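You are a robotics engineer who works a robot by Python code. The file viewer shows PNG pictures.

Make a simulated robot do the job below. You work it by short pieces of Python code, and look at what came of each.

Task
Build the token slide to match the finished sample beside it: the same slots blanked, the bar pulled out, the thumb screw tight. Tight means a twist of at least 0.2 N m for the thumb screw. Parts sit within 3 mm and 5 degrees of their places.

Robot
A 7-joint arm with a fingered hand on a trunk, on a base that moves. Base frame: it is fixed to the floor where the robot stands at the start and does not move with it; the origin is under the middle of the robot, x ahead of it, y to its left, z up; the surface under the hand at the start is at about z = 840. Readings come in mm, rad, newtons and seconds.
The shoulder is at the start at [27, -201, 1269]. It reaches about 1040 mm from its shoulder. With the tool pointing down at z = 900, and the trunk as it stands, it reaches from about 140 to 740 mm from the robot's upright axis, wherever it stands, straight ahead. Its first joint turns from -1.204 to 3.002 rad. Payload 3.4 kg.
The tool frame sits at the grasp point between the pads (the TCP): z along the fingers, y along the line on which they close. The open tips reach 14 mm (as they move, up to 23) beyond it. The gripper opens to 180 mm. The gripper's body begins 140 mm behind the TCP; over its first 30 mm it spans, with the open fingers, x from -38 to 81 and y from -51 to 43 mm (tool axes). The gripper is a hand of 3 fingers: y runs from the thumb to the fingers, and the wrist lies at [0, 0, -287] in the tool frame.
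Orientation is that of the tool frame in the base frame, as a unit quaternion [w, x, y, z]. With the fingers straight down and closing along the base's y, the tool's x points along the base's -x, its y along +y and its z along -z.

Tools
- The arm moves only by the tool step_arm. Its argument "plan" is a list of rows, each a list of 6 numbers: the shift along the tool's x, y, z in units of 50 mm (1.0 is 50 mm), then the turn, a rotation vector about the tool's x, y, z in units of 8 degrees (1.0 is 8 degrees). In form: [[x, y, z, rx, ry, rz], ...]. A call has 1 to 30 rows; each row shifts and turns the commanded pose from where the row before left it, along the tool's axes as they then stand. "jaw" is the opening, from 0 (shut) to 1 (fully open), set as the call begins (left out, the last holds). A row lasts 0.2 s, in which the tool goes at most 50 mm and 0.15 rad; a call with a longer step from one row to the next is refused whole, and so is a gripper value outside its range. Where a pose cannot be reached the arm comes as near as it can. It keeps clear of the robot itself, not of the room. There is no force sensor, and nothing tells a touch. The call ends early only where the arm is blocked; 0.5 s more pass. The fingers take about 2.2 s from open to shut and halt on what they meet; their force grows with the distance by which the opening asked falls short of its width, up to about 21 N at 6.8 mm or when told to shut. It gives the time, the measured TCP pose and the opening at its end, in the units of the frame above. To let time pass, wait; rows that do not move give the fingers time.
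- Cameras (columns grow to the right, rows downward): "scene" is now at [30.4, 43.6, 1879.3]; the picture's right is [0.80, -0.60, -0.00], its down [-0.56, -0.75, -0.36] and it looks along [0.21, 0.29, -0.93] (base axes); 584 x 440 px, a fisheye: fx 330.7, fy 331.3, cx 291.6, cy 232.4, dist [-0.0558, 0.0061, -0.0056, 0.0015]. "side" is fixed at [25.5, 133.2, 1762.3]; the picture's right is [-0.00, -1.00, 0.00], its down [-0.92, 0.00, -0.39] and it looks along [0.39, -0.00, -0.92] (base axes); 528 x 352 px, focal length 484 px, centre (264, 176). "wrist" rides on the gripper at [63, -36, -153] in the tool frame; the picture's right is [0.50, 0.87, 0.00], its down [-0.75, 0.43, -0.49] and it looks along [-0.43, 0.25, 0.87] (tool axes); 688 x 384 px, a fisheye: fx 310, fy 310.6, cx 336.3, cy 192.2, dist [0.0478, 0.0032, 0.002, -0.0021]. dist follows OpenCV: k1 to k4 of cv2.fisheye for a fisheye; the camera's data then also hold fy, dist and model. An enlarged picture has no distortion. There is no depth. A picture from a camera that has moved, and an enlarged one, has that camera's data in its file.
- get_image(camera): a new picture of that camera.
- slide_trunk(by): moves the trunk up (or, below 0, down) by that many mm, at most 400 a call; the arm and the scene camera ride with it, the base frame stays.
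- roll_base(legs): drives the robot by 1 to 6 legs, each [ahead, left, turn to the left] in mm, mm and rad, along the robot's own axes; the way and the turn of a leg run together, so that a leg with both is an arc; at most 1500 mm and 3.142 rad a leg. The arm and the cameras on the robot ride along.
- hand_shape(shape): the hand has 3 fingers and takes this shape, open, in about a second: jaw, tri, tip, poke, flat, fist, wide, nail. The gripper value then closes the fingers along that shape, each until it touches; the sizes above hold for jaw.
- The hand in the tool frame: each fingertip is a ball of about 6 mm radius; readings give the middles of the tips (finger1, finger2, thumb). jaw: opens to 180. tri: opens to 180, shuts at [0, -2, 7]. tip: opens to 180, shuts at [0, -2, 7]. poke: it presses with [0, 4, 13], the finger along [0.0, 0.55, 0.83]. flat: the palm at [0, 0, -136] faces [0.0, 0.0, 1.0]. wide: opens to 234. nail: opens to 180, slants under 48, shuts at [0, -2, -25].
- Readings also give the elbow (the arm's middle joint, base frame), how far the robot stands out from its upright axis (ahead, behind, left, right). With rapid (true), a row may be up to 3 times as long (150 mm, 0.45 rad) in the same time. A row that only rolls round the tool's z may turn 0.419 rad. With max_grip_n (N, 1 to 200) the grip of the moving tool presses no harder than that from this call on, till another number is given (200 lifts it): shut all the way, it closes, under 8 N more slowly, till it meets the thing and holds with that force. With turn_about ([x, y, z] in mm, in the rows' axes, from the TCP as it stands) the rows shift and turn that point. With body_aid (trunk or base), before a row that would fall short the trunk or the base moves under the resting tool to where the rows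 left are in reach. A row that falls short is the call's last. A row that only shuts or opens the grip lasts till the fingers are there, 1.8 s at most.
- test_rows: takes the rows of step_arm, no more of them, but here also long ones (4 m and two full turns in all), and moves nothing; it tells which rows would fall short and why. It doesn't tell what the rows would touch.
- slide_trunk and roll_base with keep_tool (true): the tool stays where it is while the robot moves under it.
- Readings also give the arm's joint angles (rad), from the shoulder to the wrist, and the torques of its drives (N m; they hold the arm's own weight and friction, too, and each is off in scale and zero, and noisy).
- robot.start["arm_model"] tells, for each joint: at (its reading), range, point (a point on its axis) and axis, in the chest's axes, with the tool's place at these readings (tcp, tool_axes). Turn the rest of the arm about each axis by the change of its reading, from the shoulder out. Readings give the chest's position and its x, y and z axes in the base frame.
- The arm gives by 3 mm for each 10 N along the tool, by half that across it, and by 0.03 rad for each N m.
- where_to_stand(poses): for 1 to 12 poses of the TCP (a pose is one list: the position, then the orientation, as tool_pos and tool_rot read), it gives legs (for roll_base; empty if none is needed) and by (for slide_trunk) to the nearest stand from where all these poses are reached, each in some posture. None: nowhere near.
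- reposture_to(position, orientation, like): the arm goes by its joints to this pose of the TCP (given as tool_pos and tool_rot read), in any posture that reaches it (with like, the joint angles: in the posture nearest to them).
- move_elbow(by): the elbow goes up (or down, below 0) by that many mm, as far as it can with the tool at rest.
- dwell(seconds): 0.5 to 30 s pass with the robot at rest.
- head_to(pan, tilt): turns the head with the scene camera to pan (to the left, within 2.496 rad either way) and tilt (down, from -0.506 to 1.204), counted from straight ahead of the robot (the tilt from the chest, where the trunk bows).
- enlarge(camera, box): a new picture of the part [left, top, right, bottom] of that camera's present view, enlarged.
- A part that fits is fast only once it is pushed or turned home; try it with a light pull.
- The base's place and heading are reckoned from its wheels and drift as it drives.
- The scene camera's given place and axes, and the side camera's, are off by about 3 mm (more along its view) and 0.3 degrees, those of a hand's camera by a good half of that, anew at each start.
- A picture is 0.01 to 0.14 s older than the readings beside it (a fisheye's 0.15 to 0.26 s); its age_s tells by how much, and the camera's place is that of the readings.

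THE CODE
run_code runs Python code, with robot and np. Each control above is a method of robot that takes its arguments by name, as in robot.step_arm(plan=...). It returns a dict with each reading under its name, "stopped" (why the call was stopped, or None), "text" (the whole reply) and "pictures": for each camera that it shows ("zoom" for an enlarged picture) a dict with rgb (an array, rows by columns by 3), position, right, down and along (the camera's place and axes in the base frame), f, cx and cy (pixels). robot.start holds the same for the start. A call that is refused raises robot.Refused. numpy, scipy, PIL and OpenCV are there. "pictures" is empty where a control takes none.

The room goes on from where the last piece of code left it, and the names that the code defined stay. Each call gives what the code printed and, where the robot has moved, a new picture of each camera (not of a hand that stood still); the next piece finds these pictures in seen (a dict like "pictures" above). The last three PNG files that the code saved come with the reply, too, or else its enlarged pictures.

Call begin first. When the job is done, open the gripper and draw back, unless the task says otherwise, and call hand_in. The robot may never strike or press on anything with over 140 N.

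Request:
begin()

```text
The code runs in /workdir/runs/start0.
t: 0.0
tool_pos: [427.0, 230.3, 1101.0]
tool_rot: [-0.002, 0.0, 1.0, 0.0]
gripper_width: 179.6
shape: jaw
fingertips: [[83.5, 48.2, 7.9], [-82.6, 48.1, 6.9], [0.3, -97.3, 6.6]]
joint angles: [1.501, -0.169, -1.168, 1.663, 1.508, -1.995, 0.23]
joint torques: [24.8, -0.63, 8.17, 0.35, -0.87, 0.0, -0.09]
elbow: [399.9, -106.0, 1246.7]
trunk travel left (down, up): [-375.0, 167.0]
robot x, y, heading: [1.0, -4.2, 0.0]
stands out: [519.0, 256.0, 288.0, 270.0]
chest position: [10.7, -1.0, 1269.1]
chest axes: [[0.9996, 0.0, -0.027], [0.0, 1.0, 0.0007], [0.027, -0.0007, 0.9996]]
head pan, tilt: [0.932, 1.201]
at 0 s; pictures: scene, wrist, side
```

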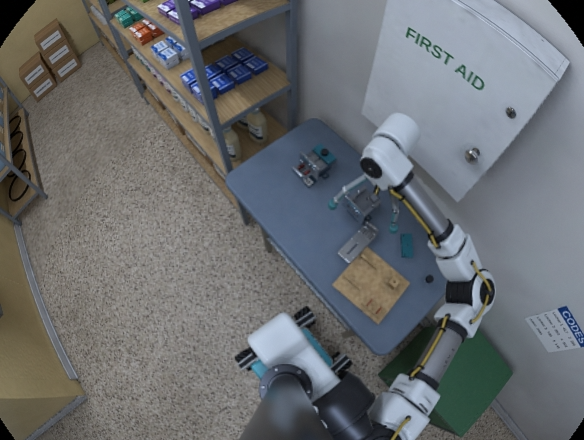

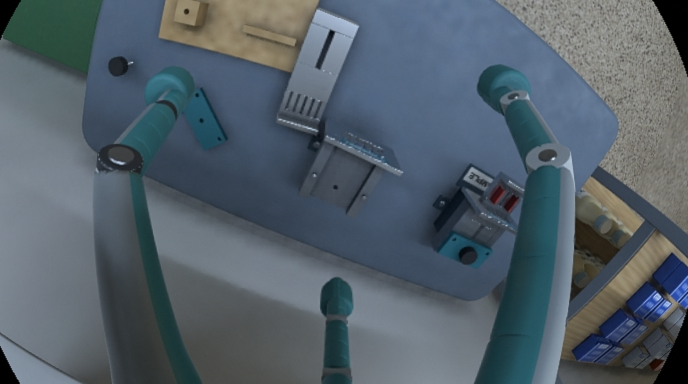

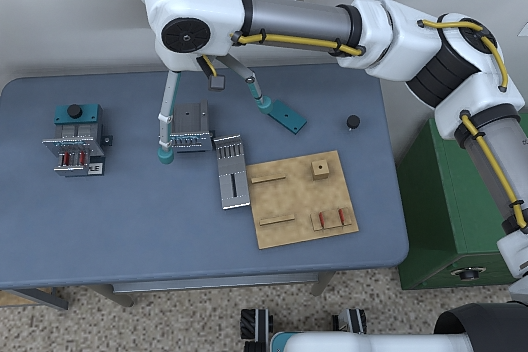

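```python
import numpy as np, cv2
from PIL import Image
print(robot.start.keys())
print(robot.start['arm_model'])
def save(p,name):
    Image.fromarray(np.asarray(p['rgb']).astype('uint8')).save(name)
r=robot.enlarge(camera='side',box=[30,90,140,190]);z1=r['pictures']['zoom'];save(z1,'a.png')
print({k:v for k,v in z1.items() if k!='rgb'}, z1['rgb'].shape)
r=robot.enlarge(camera='side',box=[150,90,280,220]);z2=r['pictures']['zoom'];save(z2,'b.png')
r=robot.enlarge(camera='side',box=[240,90,380,255]);z3=r['pictures']['zoom'];save(z3,'c.png')
```

```text
dict_keys(['stopped', 'text', 't', 'tool_pos', 'tool_rot', 'gripper_width', 'shape', 'fingertips', 'joint angles', 'joint torques', 'elbow', 'trunk travel left (down, up)', 'robot x, y, heading', 'stands out', 'chest position', 'chest axes', 'head pan, tilt', 'pictures', 'arm_model'])
{'at': [1.50046, -0.16912, -1.16815, 1.664, 1.50866, -1.99543, 0.23021], 'range': [[-1.15192, 2.96706], [-0.40143, 2.56563], [-2.56563, 2.56563], [0.03491, 2.51327], [-2.86234, 2.86234], [-2.00713, 2.00713], [-3.00197, 3.00197]], 'point': [[16.1, -125.2, 0.6], [16.1, -200.1, 0.6], [129.6, -180.7, -7.0], [390.4, -106.2, -12.0], [396.6, 2.7, 33.1], [408.2, 232.2, 132.9], [409.8, 232.2, 77.9]], 'axis': [[0.0, -1.0, 0.0007], [-0.0672, -0.0007, -0.9977], [0.9835, 0.1683, -0.0663], [0.1276, -0.3856, 0.9138], [-0.2192, 0.8876, 0.4052], [0.9734, 0.2276, 0.028], [0.0289, -0.0007, -0.9996]], 'slides': [False, False, False, False, False, False, False], 'tcp': [416.5, 232.0, -154.2], 'tool_axes': [[-0.9996, 0.0007, -0.0289], [0.0007, 1.0, -0.0007], [0.0289, -0.0007, -0.9996]]}
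{'position': array([  25.5,  133.2, 1762.3]), 'right': array([-0.001, -1.   ,  0.   ]), 'down': array([-9.207e-01,  9.000e-04, -3.903e-01]), 'along': array([ 3.903e-01, -4.000e-04, -9.207e-01]), 'f': 1702.1, 'cx': 894.1, 'cy': 302.7, 'age_s': 0.09} (352, 528, 3)
at 0 s; pictures: a.png, b.png, c.png
```

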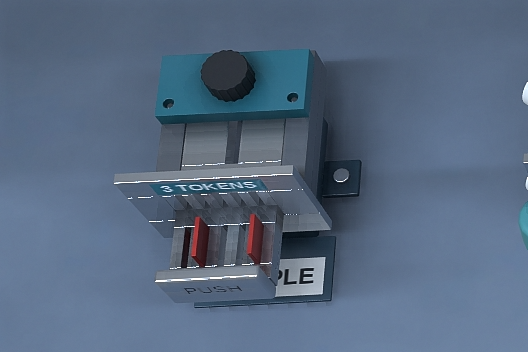

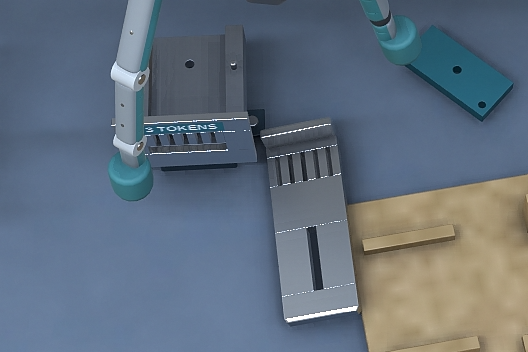

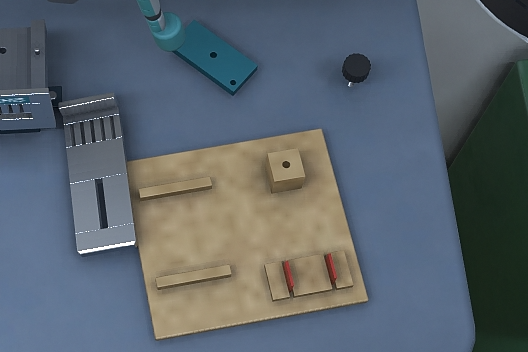

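```python
def zoom(cam,box,name=None,up=1):
    r=robot.enlarge(camera=cam,box=box);z=r['pictures']['zoom']
    if name:
        im=Image.fromarray(np.asarray(z['rgb']).astype('uint8'))
        if up!=1: im=im.resize((im.width*up,im.height*up),Image.BICUBIC)
        im.save(name)
    return z
za=zoom('side',[35,125,123,184],'a.png',2)
zb=zoom('side',[310,93,398,152],'b.png',2)
zc=zoom('wrist',[420,150,535,280],'c.png',2)
```

```text
at 0 s; pictures: a.png, b.png, c.png
```

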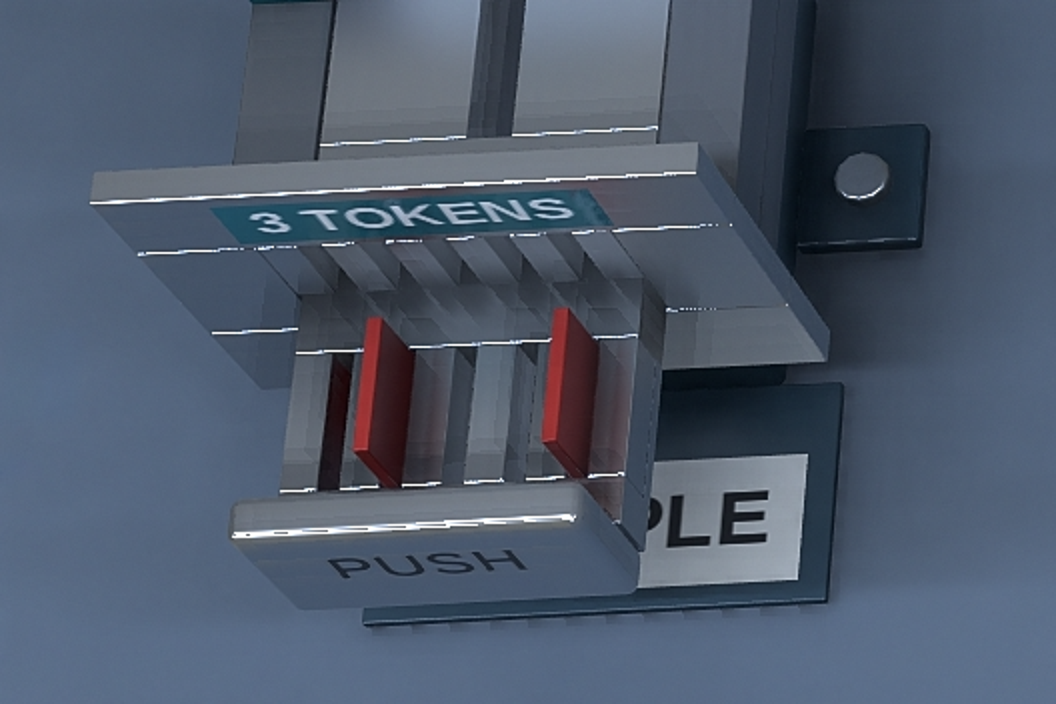

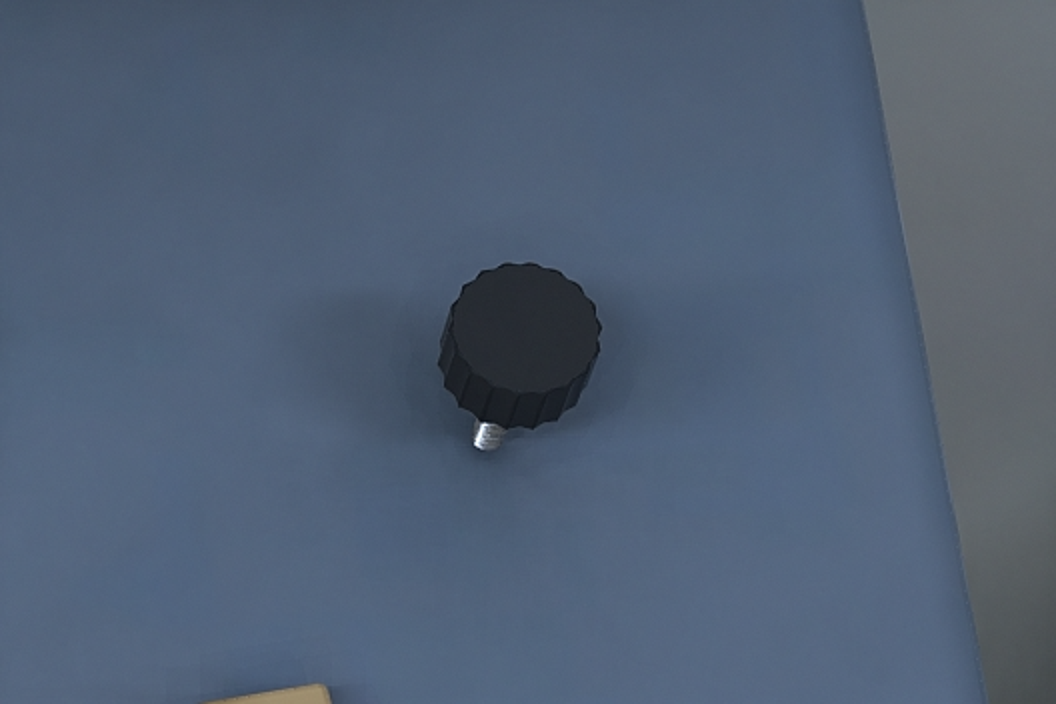

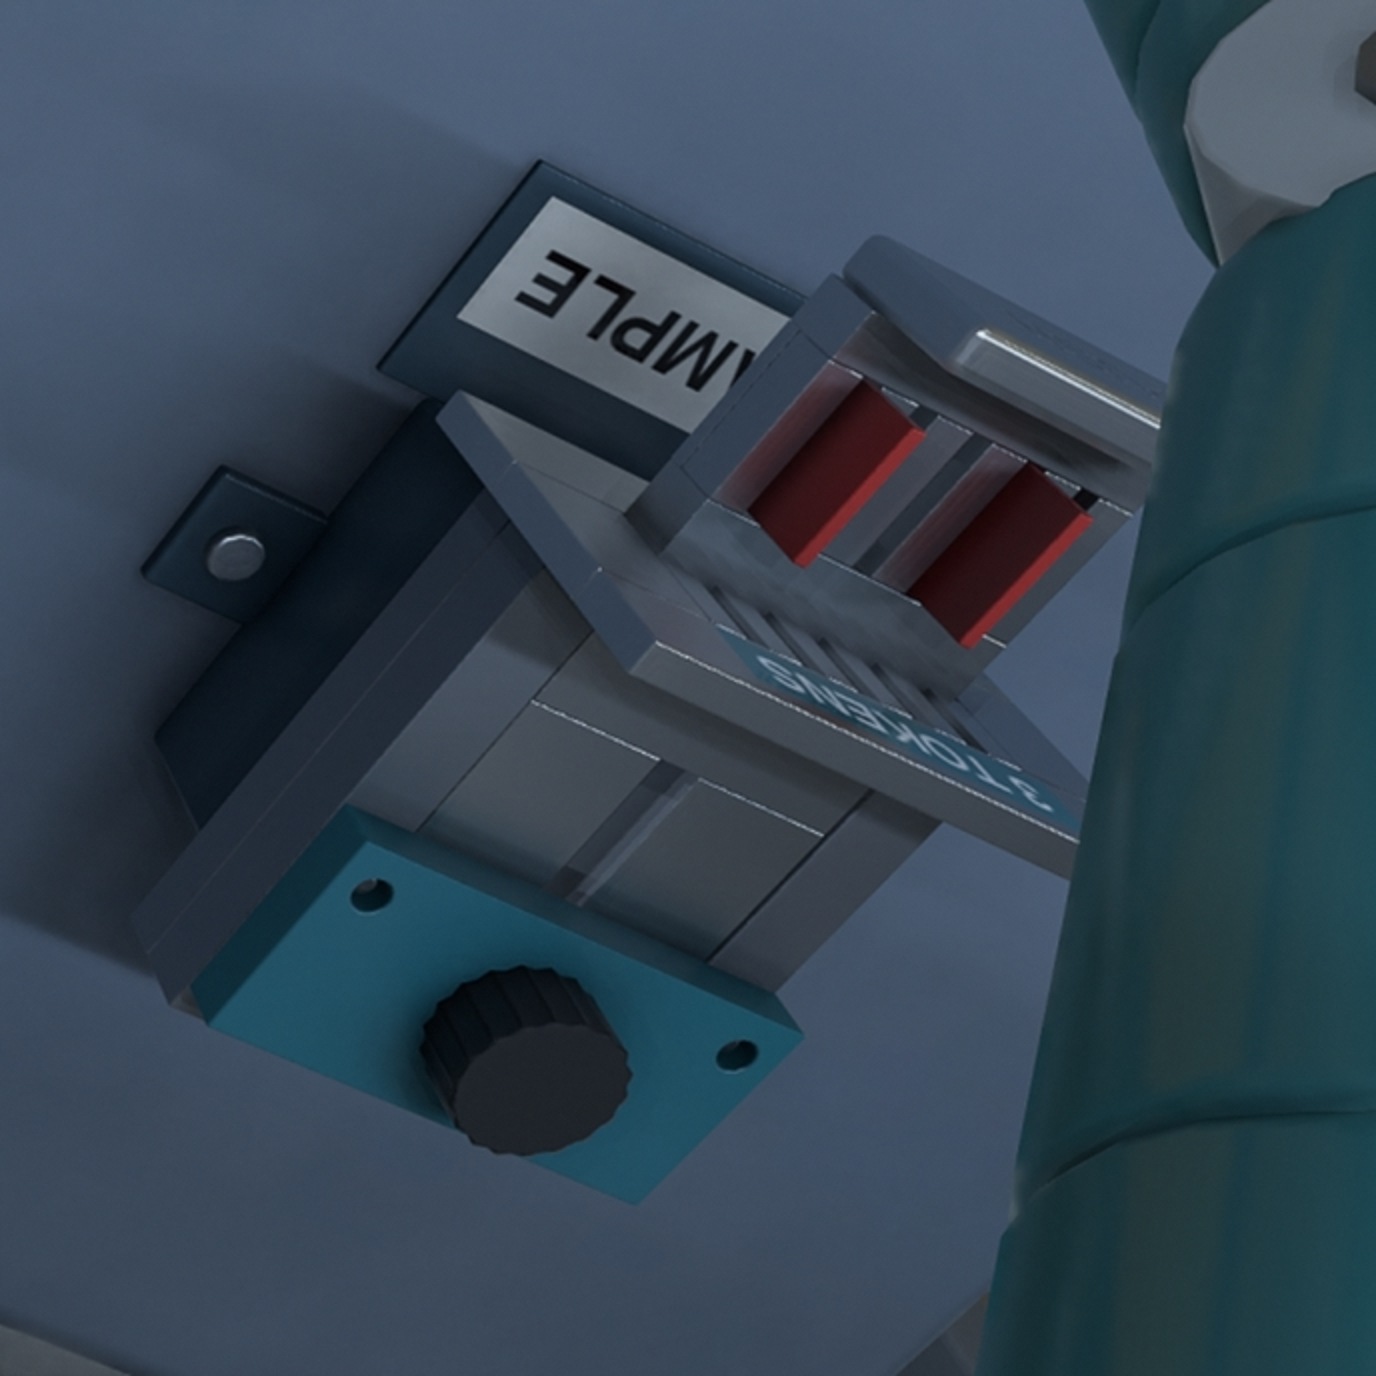

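```python
zd=zoom('wrist',[280,110,420,225],'a.png',2)
ze=zoom('wrist',[250,0,390,145],'b.png',2)
zf=zoom('wrist',[80,35,180,100],'c.png',2)
```

```text
at 0 s; pictures: a.png, b.png, c.png
```

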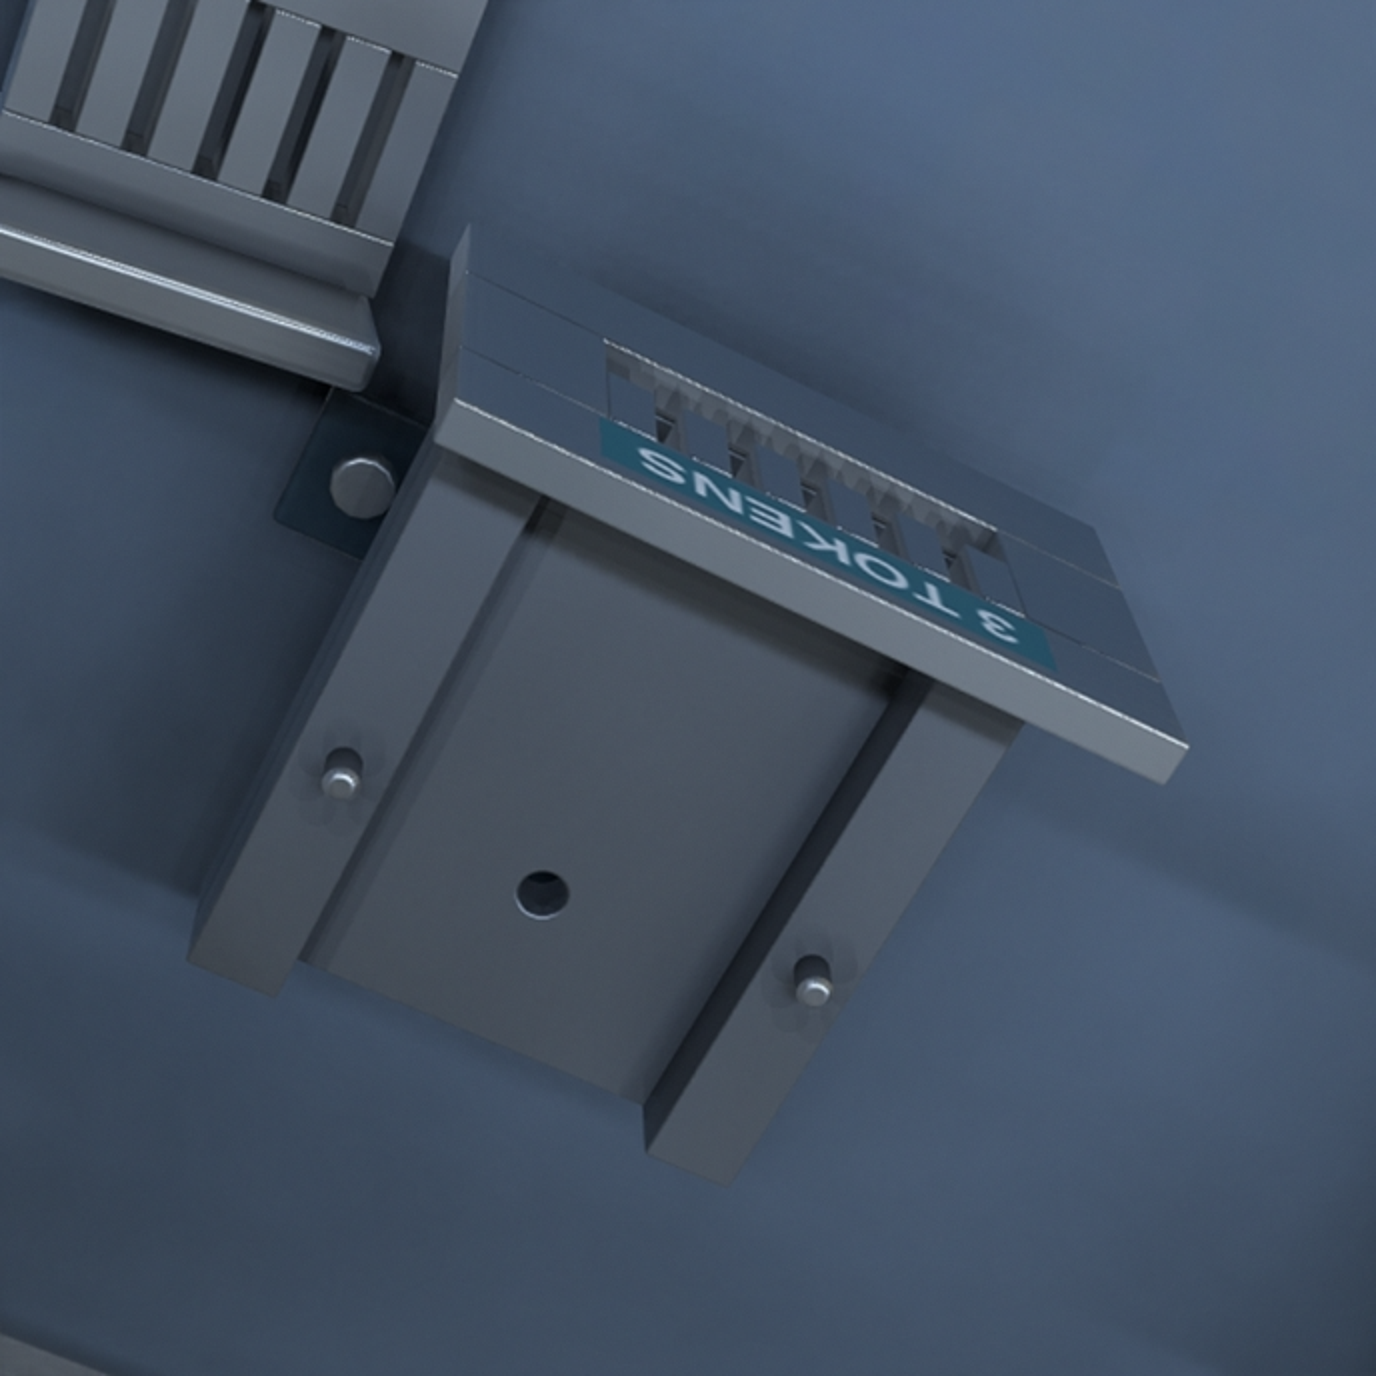

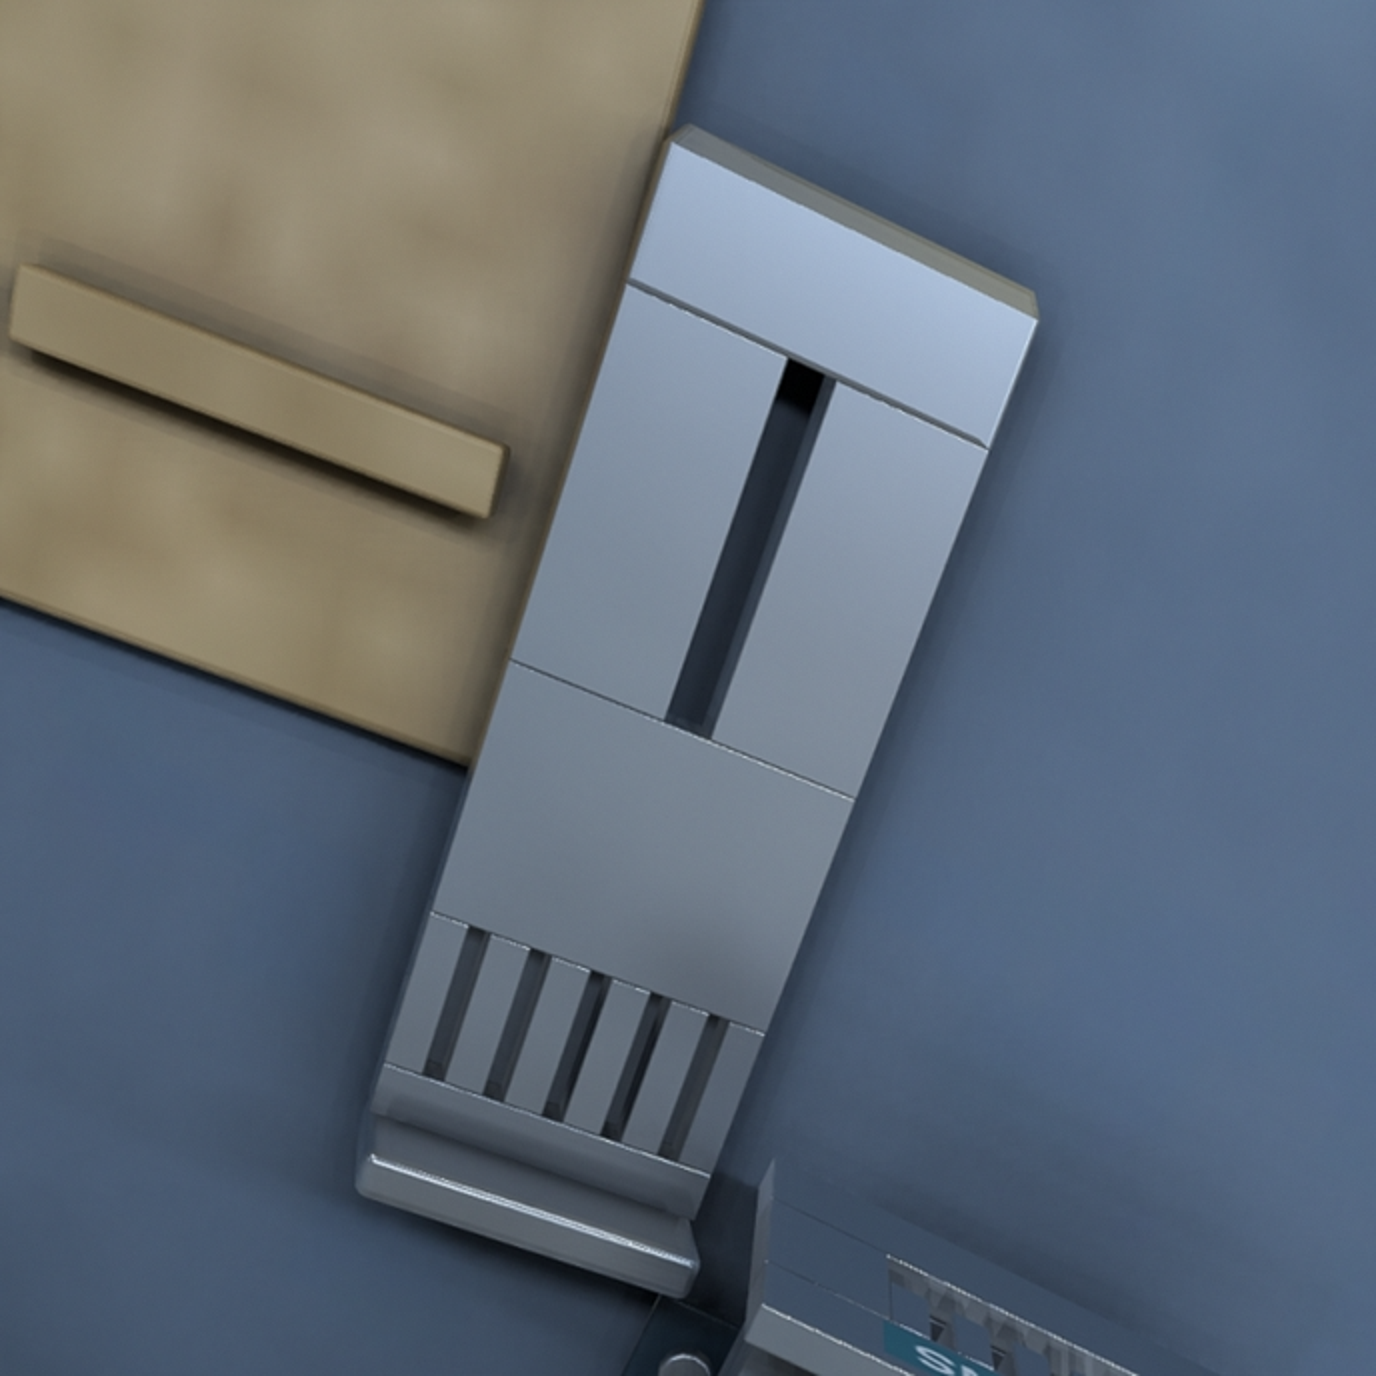

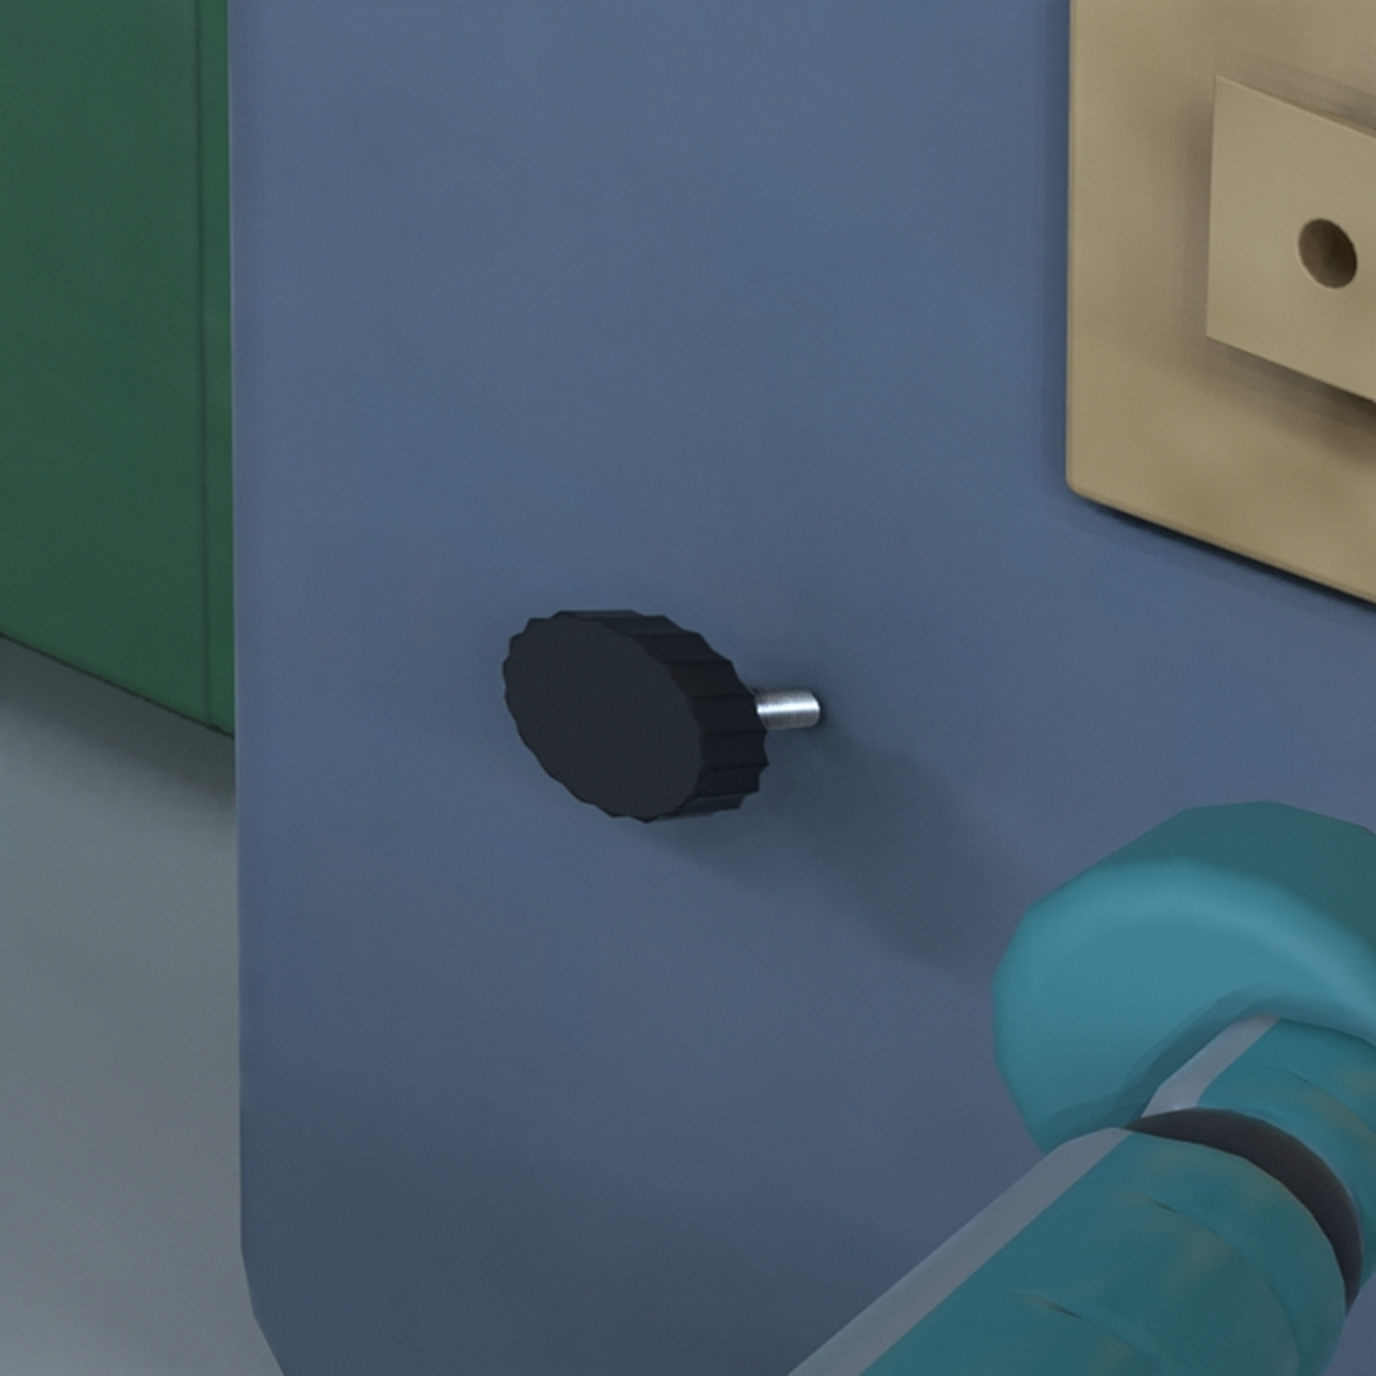

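```python
from scipy.spatial.transform import Rotation as Rot
np.set_printoptions(precision=2,suppress=True,linewidth=150)
def ray(p,u,v,up=1):
    u=(u+0.5)/up-0.5; v=(v+0.5)/up-0.5
    if p.get('dist') is not None and p.get('model','')!='pinhole' and 'dist' in p:
        K=np.array([[p['f'],0,p['cx']],[0,p.get('fy',p['f']),p['cy']],[0,0,1.]])
        x,y=cv2.fisheye.undistortPoints(np.array([[[u,v]]],float),K,np.array(p['dist'],float))[0,0]
    else:
        x=(u-p['cx'])/p['f']; y=(v-p['cy'])/p['f']
    d=np.array(p['along'])+x*np.array(p['right'])+y*np.array(p['down'])
    return np.array(p['position'],float),d/np.linalg.norm(d)
def tri(*rays):
    A=np.zeros((3,3));b=np.zeros(3)
    for o,d in rays:
        M=np.eye(3)-np.outer(d,d);A+=M;b+=M@o
    x=np.linalg.solve(A,b)
    return x,np.array([np.linalg.norm(np.cross(x-o,d)) for o,d in rays])
def onz(r,z):
    o,d=r;return o+d*(z-o[2])/d[2]
def proj(p,X,up=1):
    X=np.array(X,float)-np.array(p['position'])
    c=np.array([X@np.array(p['right']),X@np.array(p['down']),X@np.array(p['along'])])
    if 'dist' in p and p['dist'] is not None:
        K=np.array([[p['f'],0,p['cx']],[0,p.get('fy',p['f']),p['cy']],[0,0,1.]])
        uv=cv2.fisheye.distortPoints(np.array([[c[:2]/c[2]]]),K,np.array(p['dist'],float))[0,0]
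    else: uv=np.array([p['cx']+p['f']*c[0]/c[2],p['cy']+p['f']*c[1]/c[2]])
    return (uv+0.5)*up-0.5
print({k:v for k,v in robot.start['pictures']['wrist'].items() if k!='rgb'})
print({k:v for k,v in zf.items() if k!='rgb'})
print('screw top',tri(ray(zb,527,328,2),ray(zf,603,716,2)))
print('screw tip',tri(ray(zb,486,440,2),ray(zf,815,709,2)))
print('hole',tri(ray(z2,189.5,64),ray(zd,543,894,2)))
print('pin R top',tri(ray(z2,234,64),ray(zd,340,783,2)))
print('plate top front R',tri(ray(z2,248,117),ray(zd,457,401,2)))
print('bar tail L',tri(ray(z2,286,320),ray(ze,1038,320,2)))
print('bar tail R',tri(ray(z2,359,307),ray(ze,671,142,2)))
print('bar slot seam L',tri(ray(z2,282,296),ray(ze,988,448,2)))
print('bar seam2 L',tri(ray(z2,276,232),ray(ze,855,798,2)))
print('bar seam2 R',tri(ray(z2,346,220),ray(ze,511,660,2)))
print('bar seam3 L',tri(ray(z2,271,186),ray(ze,765,1034,2)))
print('bar seam3 R',tri(ray(z2,340,174),ray(ze,432,912,2)))
print('bar handle top R',tri(ray(z2,331,123),ray(ze,372,1157,2)))
print('block hole',tri(ray(z3,286,165),ray(zf,1327,253,2)))
print('board corner',tri(ray(z3,322,129),ray(zf,1070,487,2)))
```

```text
{'position': array([ 364.6,  193.5, 1254.9]), 'right': array([-0.5 ,  0.87,  0.  ]), 'down': array([0.75, 0.43, 0.49]), 'along': array([ 0.43,  0.25, -0.87]), 'f': 310.0, 'cx': 336.3, 'cy': 192.2, 'fy': 310.6, 'dist': array([ 0.05,  0.  ,  0.  , -0.  ]), 'model': 'fisheye', 'age_s': 0.174}
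{'position': array([ 364.6,  193.5, 1254.9]), 'right': array([-0.5 ,  0.87,  0.  ]), 'down': array([0.75, 0.43, 0.49]), 'along': array([ 0.43,  0.25, -0.87]), 'f': 1183.6, 'cx': 1349.9, 'cy': 952.0, 'age_s': 0.174}
screw top (array([528.62, -55.76, 876.57]), array([1.46, 1.46]))
screw tip (array([530.31, -56.07, 832.05]), array([1.34, 1.34]))
hole (array([538.12, 292.49, 887.52]), array([0.97, 0.97]))
pin R top (array([534.67, 257.86, 892.91]), array([1.11, 1.11]))
plate top front R (array([465.42, 239.26, 936.45]), array([0.66, 0.66]))
bar tail L (array([345.21, 215.33, 842.7 ]), array([0.32, 0.32]))
bar tail R (array([352.78, 160.37, 850.33]), array([0.36, 0.36]))
bar slot seam L (array([362.75, 217.99, 846.62]), array([0.24, 0.24]))
bar seam2 L (array([414.39, 224.8 , 846.87]), array([0.31, 0.31]))
bar seam2 R (array([422.54, 170.63, 851.46]), array([0.68, 0.68]))
bar seam3 L (array([453.46, 230.26, 845.74]), array([0.45, 0.45]))
bar seam3 R (array([462.01, 175.89, 849.81]), array([0.67, 0.67]))
bar handle top R (array([497.6 , 183.61, 865.65]), array([0.25, 0.25]))
block hole (array([423.03,  18.38, 872.17]), array([1.53, 1.53]))
board corner (array([476.69, -23.12, 839.48]), array([1.33, 1.33]))
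at 0 s; pictures: none, as the robot has not moved
```

```python
Z6=[0,0,0,0,0,0]
for j in [0.6,0.4,0.25,0.12,0.0]:
    r=robot.step_arm(plan=[Z6],jaw=j)
    print(j,r['t'],r['gripper_width'],r['fingertips'],r['tool_pos'],r['tool_rot'])
print(r['text'])
zg=zoom('wrist',[270,150,410,290],'a.png',1)
zh=zoom('side',[140,20,280,140],'b.png',2)
```

```text
0.6 2.2 110.3 [[52.6, 29.9, 8.1], [-53.1, 30.4, 8.0], [0.0, -59.4, 7.9]] [426.0, 232.2, 1102.3] [-0.002, 0.0, 1.0, 0.001]
0.4 3.6 72.0 [[36.5, 21.3, 7.0], [-36.5, 20.2, 7.4], [-0.6, -43.1, 7.9]] [426.1, 232.2, 1102.3] [-0.002, 0.0, 1.0, 0.001]
0.25 4.8 44.3 [[24.8, 13.5, 6.8], [-23.9, 14.8, 6.5], [1.1, -28.5, 6.4]] [426.1, 232.2, 1102.3] [-0.002, 0.0, 1.0, 0.001]
0.12 5.9 22.2 [[14.8, 9.0, 6.8], [-15.3, 8.8, 6.7], [-0.2, -18.3, 7.2]] [426.1, 232.2, 1102.3] [-0.002, 0.0, 1.0, 0.001]
0.0 7.3 0.0 [[3.8, 3.5, 6.5], [-4.0, 3.6, 7.1], [0.0, -3.0, 6.8]] [426.1, 232.2, 1102.3] [-0.002, 0.0, 1.0, 0.001]
t: 7.3
tool_pos: [426.1, 232.2, 1102.3]
tool_rot: [-0.002, 0.0, 1.0, 0.001]
gripper_width: 0.0
shape: jaw
fingertips: [[3.8, 3.5, 6.5], [-4.0, 3.6, 7.1], [0.0, -3.0, 6.8]]
joint angles: [1.501, -0.171, -1.168, 1.663, 1.51, -1.995, 0.232]
joint torques: [24.04, -0.13, 8.6, 0.13, -0.9, -0.05, 0.06]
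elbow: [400.5, -105.8, 1247.3]
joints allow a turn about the tool's z of: [2.793, -3.142]
trunk travel left (down, up): [-375.0, 167.0]
robot x, y, heading: [1.0, -4.2, 0.0]
stands out: [482.0, 256.0, 276.0, 270.0]
chest position: [10.7, -1.0, 1269.1]
chest axes: [[0.9996, 0.0, -0.027], [0.0, 1.0, 0.0007], [0.027, -0.0007, 0.9996]]
head pan, tilt: [0.932, 1.201]
at 7 s; pictures: scene, wrist, side, a.png, b.png
```

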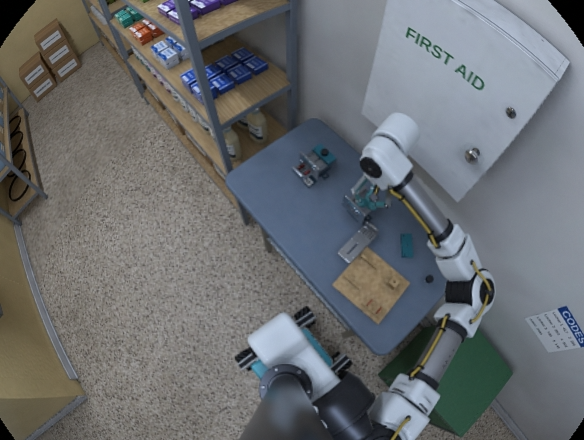

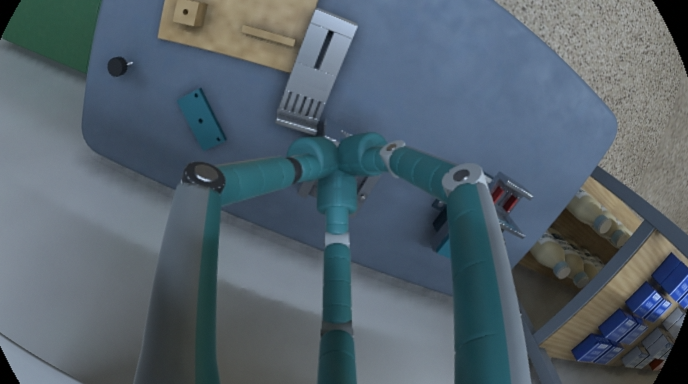

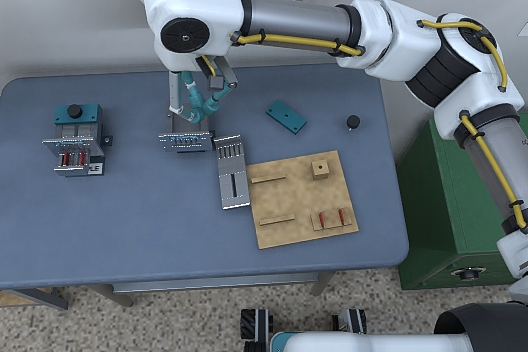

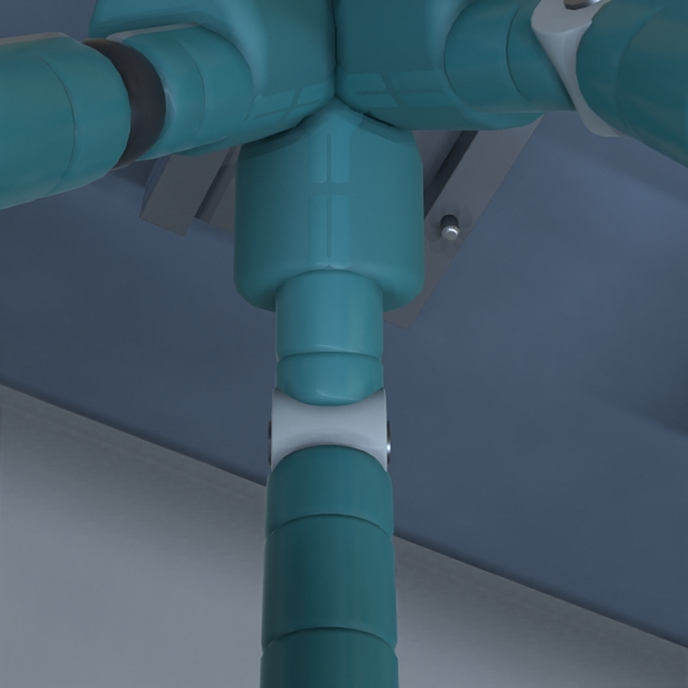

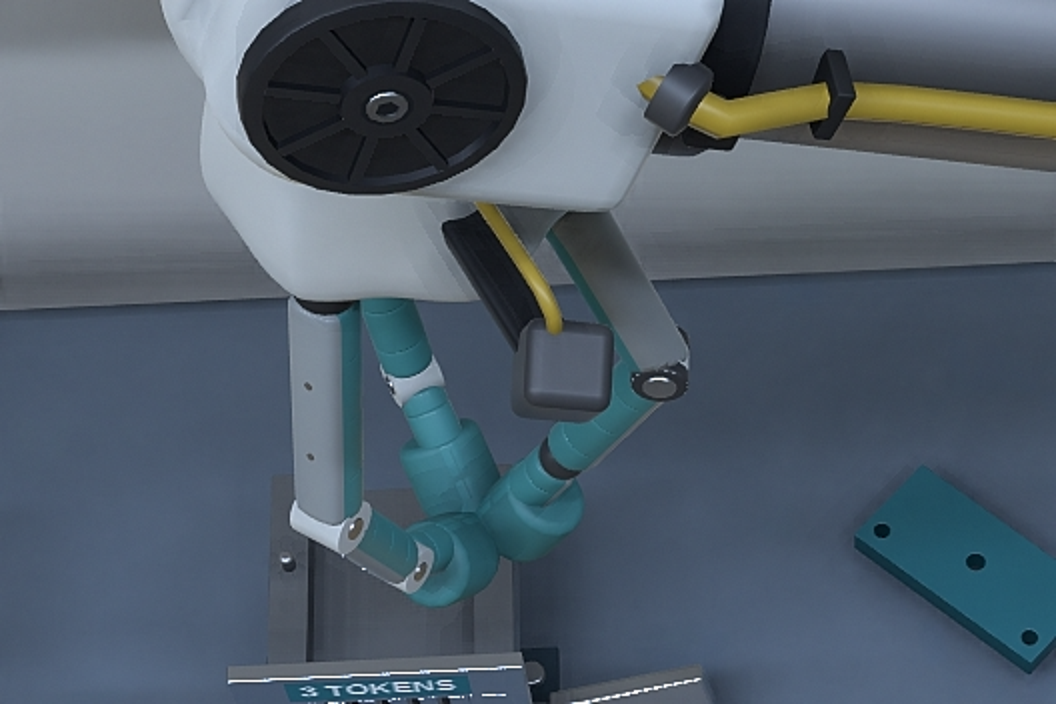

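```python
S=seen['scene']
for uv in [(362,108),(459,200),(568,65),(526,320)]:
    o,d=ray(S,*uv); print(uv,[ (o+d*(x-o[0])/d[0]).round(0) for x in (600,700,800)])
print(tri(ray(S,526,320),ray(seen['side'],518,8)))
zs=zoom('scene',[340,0,584,240],'a.png',1)
def q2R(q): return Rot.from_quat([q[1],q[2],q[3],q[0]]).as_matrix()
def R2q(R):
    x,y,z,w=Rot.from_matrix(R).as_quat(); return [w,x,y,z]
R0=np.diag([-1.,1,-1])
def Rz(deg): return Rot.from_euler('z',deg,degrees=True).as_matrix()
def Rx(deg): return Rot.from_euler('x',deg,degrees=True).as_matrix()
def Ry(deg): return Rot.from_euler('y',deg,degrees=True).as_matrix()
def Rd(yaw): return Rz(yaw)@R0
class St: pass
st=St(); st.p=np.array(r['tool_pos']); st.R=q2R(r['tool_rot']); st.last=r; st.log=[]
def rows_to(p0,R0_,p1,R1,step=40,astep=7.5):
    rv=Rot.from_matrix(R0_.T@R1).as_rotvec()
    n=max(1,int(np.ceil(max(np.linalg.norm(p1-p0)/step,np.degrees(np.linalg.norm(rv))/astep)-1e-9)))
    rows=[];R=R0_.copy();dR=Rot.from_rotvec(rv/n).as_matrix()
    for i in range(n):
        rows.append(list(R.T@(p1-p0)/n/50)+list(np.degrees(rv/n)/8)); R=R@dR
    return [[float(x) for x in row] for row in rows]
def report(r):
    pm=np.array(r['tool_pos']);Rm=q2R(r['tool_rot'])
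    print('t',r['t'],'cmd',st.p,'meas-cmd',pm-st.p,'rot err deg',np.degrees(Rot.from_matrix(Rm@st.R.T).as_rotvec()),'w',r['gripper_width'],'stop',r['stopped'])
def go(p=None,R=None,step=40,astep=7.5,quiet=False,**kw):
    p=st.p.copy() if p is None else np.array(p,float); R=st.R.copy() if R is None else R
    rows=rows_to(st.p,st.R,p,R,step,astep)
    for i in range(0,len(rows),30):
        r=robot.step_arm(plan=rows[i:i+30],**kw); st.last=r
        if r['stopped']: 
            print('STOPPED',r['text']); st.p=np.array(r['tool_pos']); st.R=q2R(r['tool_rot']); raise RuntimeError('stopped')
    st.p=p;st.R=R; st.log.append((p.copy(),R.copy(),r['tool_pos'],r['tool_rot'],r['joint torques'],r['joint angles']))
    if not quiet: report(r)
    return r
def rel(d,**kw): return go(st.p+np.array(d,float),**kw)
def test(p,R):
    rows=rows_to(st.p,st.R,np.array(p,float),R,150,25)
    return robot.test_rows(plan=rows)['text']
for p,y in [([470,290,900],0),([470,290,900],90),([470,290,900],-90),([400,200,850],0),([400,200,850],170),([400,200,850],-170),([530,-56,870],0),([330,0,860],0),([450,500,1000],0)]:
    print(p,y,test(p,Rd(y)))
```

```text
(362, 108) [array([ 600.,  461., 1161.]), array([ 700.,  534., 1035.]), array([800., 608., 909.])]
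(459, 200) [array([ 600.,   71., 1180.]), array([ 700.,   76., 1058.]), array([800.,  81., 935.])]
(568, 65) [array([ 600.,   69., 1689.]), array([ 700.,   73., 1656.]), array([ 800.,   77., 1623.])]
(526, 320) [array([ 600., -346., 1091.]), array([ 700., -414.,  953.]), array([ 800., -482.,  815.])]
(array([ 628.33, -339.73, 1075.84]), array([21.42, 21.42]))
[470, 290, 900] 0 every row is in reach
fingertips at the last pose, as now bent (base frame): [[466.0, 292.0, 893.0], [474.0, 292.0, 893.0], [470.0, 286.0, 893.0]]
[470, 290, 900] 90 every row is in reach
fingertips at the last pose, as now bent (base frame): [[467.0, 284.0, 893.0], [467.0, 292.0, 893.0], [473.0, 288.0, 893.0]]
[470, 290, 900] -90 every row is in reach
fingertips at the last pose, as now bent (base frame): [[473.0, 292.0, 893.0], [473.0, 284.0, 893.0], [467.0, 288.0, 893.0]]
[400, 200, 850] 0 every row is in reach
fingertips at the last pose, as now bent (base frame): [[396.0, 201.0, 843.0], [404.0, 201.0, 843.0], [400.0, 195.0, 843.0]]
[400, 200, 850] 170 every row is in reach
fingertips at the last pose, as now bent (base frame): [[404.0, 195.0, 843.0], [396.0, 196.0, 843.0], [401.0, 201.0, 843.0]]
[400, 200, 850] -170 every row is in reach
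fingertips at the last pose, as now bent (base frame): [[405.0, 196.0, 843.0], [397.0, 195.0, 843.0], [400.0, 202.0, 843.0]]
[530, -56, 870] 0 every row is in reach
fingertips at the last pose, as now bent (base frame): [[526.0, -55.0, 864.0], [534.0, -55.0, 864.0], [530.0, -61.0, 864.0]]
[330, 0, 860] 0 every row is in reach
fingertips at the last pose, as now bent (base frame): [[326.0, 1.0, 853.0], [334.0, 1.0, 853.0], [330.0, -5.0, 853.0]]
[450, 500, 1000] 0 would fall short: row 1, 2 (row 1: joint 2 at its end (1 is at the shoulder); short by 24.0 mm and 0.0 rad; no clear posture reaches the last pose from here; it does with the base 0.0 mm ahead and 200.0 to the left; with body_aid the robot looks for a place from which the rows are in reach)
fingertips at the last pose, as now bent (base frame): [[446.0, 502.0, 993.0], [454.0, 502.0, 993.0], [450.0, 496.0, 993.0]]
at 7 s; pictures: scene, wrist, side, a.png
```

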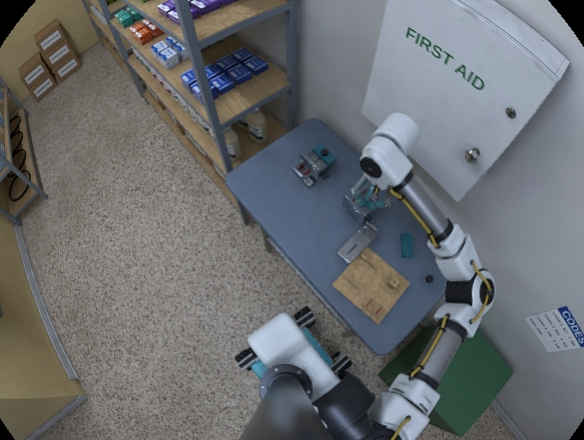

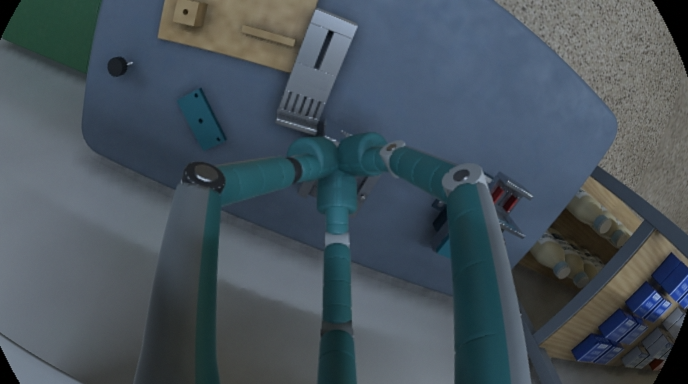

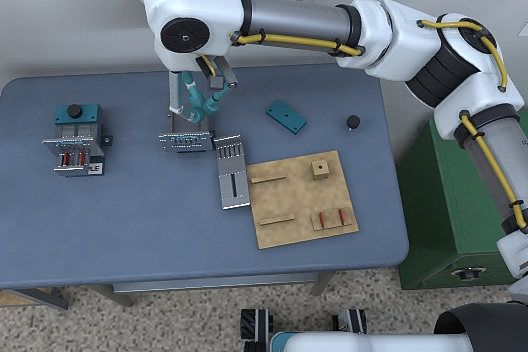

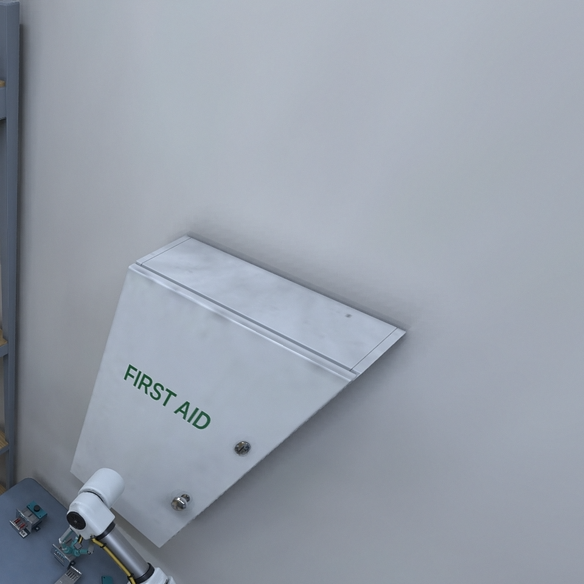

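```python
zs0=zoom('scene',[440,20,584,215],'a.png',1)
r=robot.slide_trunk(by=100,keep_tool=True); print(r['text'])
zs1=zoom('scene',[440,20,584,215],'b.png',1)
print(zs0['position'],zs1['position'])
```

```text
t: 9.3
tool_pos: [425.6, 232.0, 1101.9]
tool_rot: [-0.002, 0.0, 1.0, 0.001]
gripper_width: 0.0
shape: jaw
fingertips: [[4.2, 3.9, 6.3], [-4.5, 4.0, 7.1], [0.1, -1.9, 5.5]]
joint angles: [1.351, -0.127, -1.318, 1.693, 1.375, -1.871, 0.192]
joint torques: [24.42, -1.23, 9.48, 1.72, -1.02, 0.03, 0.1]
elbow: [390.7, -122.5, 1292.0]
trunk travel left (down, up): [-475.0, 67.0]
robot x, y, heading: [1.0, -4.2, 0.0]
stands out: [481.0, 256.0, 275.0, 268.0]
chest position: [3.8, -0.5, 1365.5]
chest axes: [[1.0, 0.0, -0.0055], [0.0, 1.0, 0.0007], [0.0055, -0.0007, 1.0]]
head pan, tilt: [0.932, 1.201]
[  30.4   43.7 1879.3] [  11.4   43.5 1976.7]
at 9 s; pictures: scene, wrist, side, a.png, b.png
```

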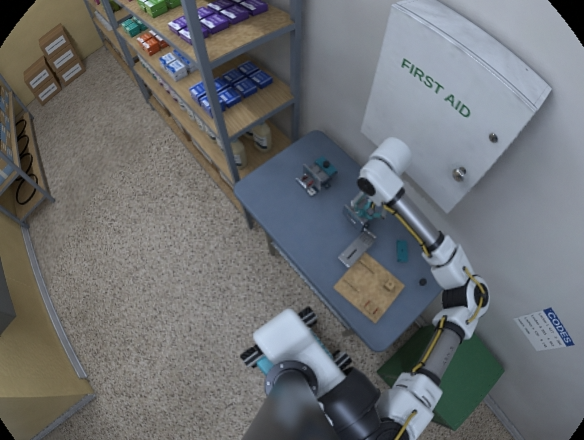

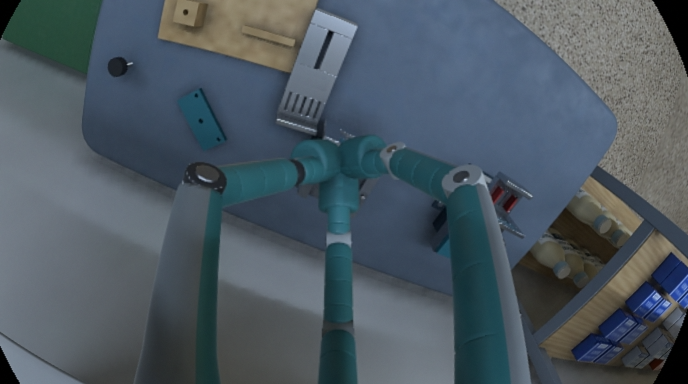

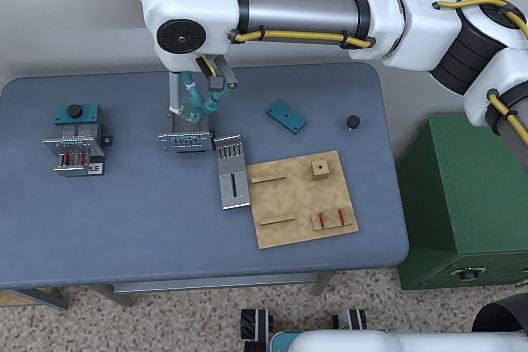

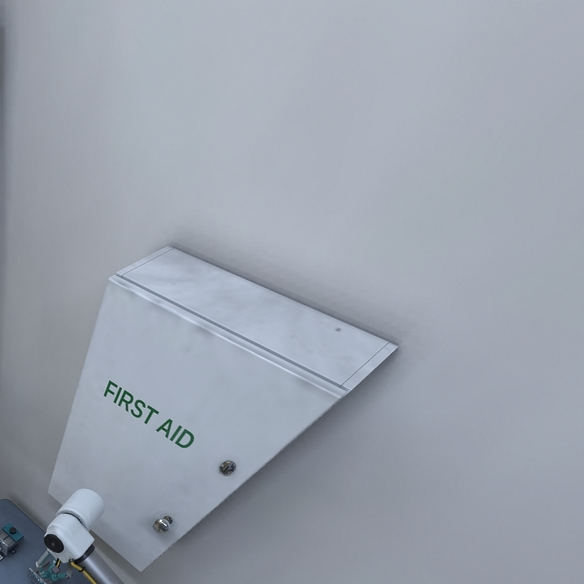

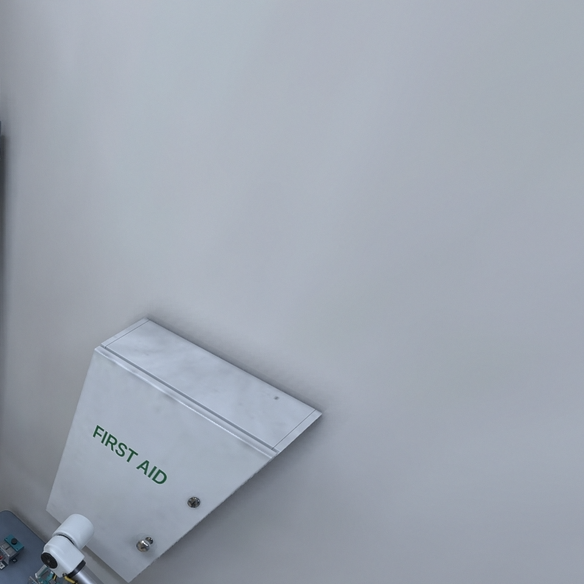

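```python
st.p=np.array(r['tool_pos']); st.R=q2R(r['tool_rot'])
for n,a,b in [('top front R',(341,396),(271,458)),('top back R',(398,346),(322,413)),('top front L',(109,278),(95,349)),('lock',(227,467),(194,502)),('knob',(160,526),(143,546)),('bottom R',(141,571),(128,582)),('bottom L',(49,491),(47,509))]:
    print(n,tri(ray(zs0,*a),ray(zs1,*b)))
```

```text
top front R (array([ 570.01,   67.9 , 1658.29]), array([0.04, 0.04]))
top back R (array([ 730.57,   75.3 , 1655.57]), array([0.09, 0.09]))
top front L (array([ 555.59,  425.83, 1655.05]), array([0.39, 0.39]))
lock (array([ 579.14,  102.59, 1522.84]), array([0.55, 0.55]))
knob (array([ 561.17,  111.9 , 1365.  ]), array([0.84, 0.84]))
bottom R (array([ 572.1 ,   69.21, 1205.87]), array([0.81, 0.81]))
bottom L (array([ 562.75,  425.77, 1195.42]), array([0.01, 0.01]))
at 9 s; pictures: none, as the robot has not moved
```

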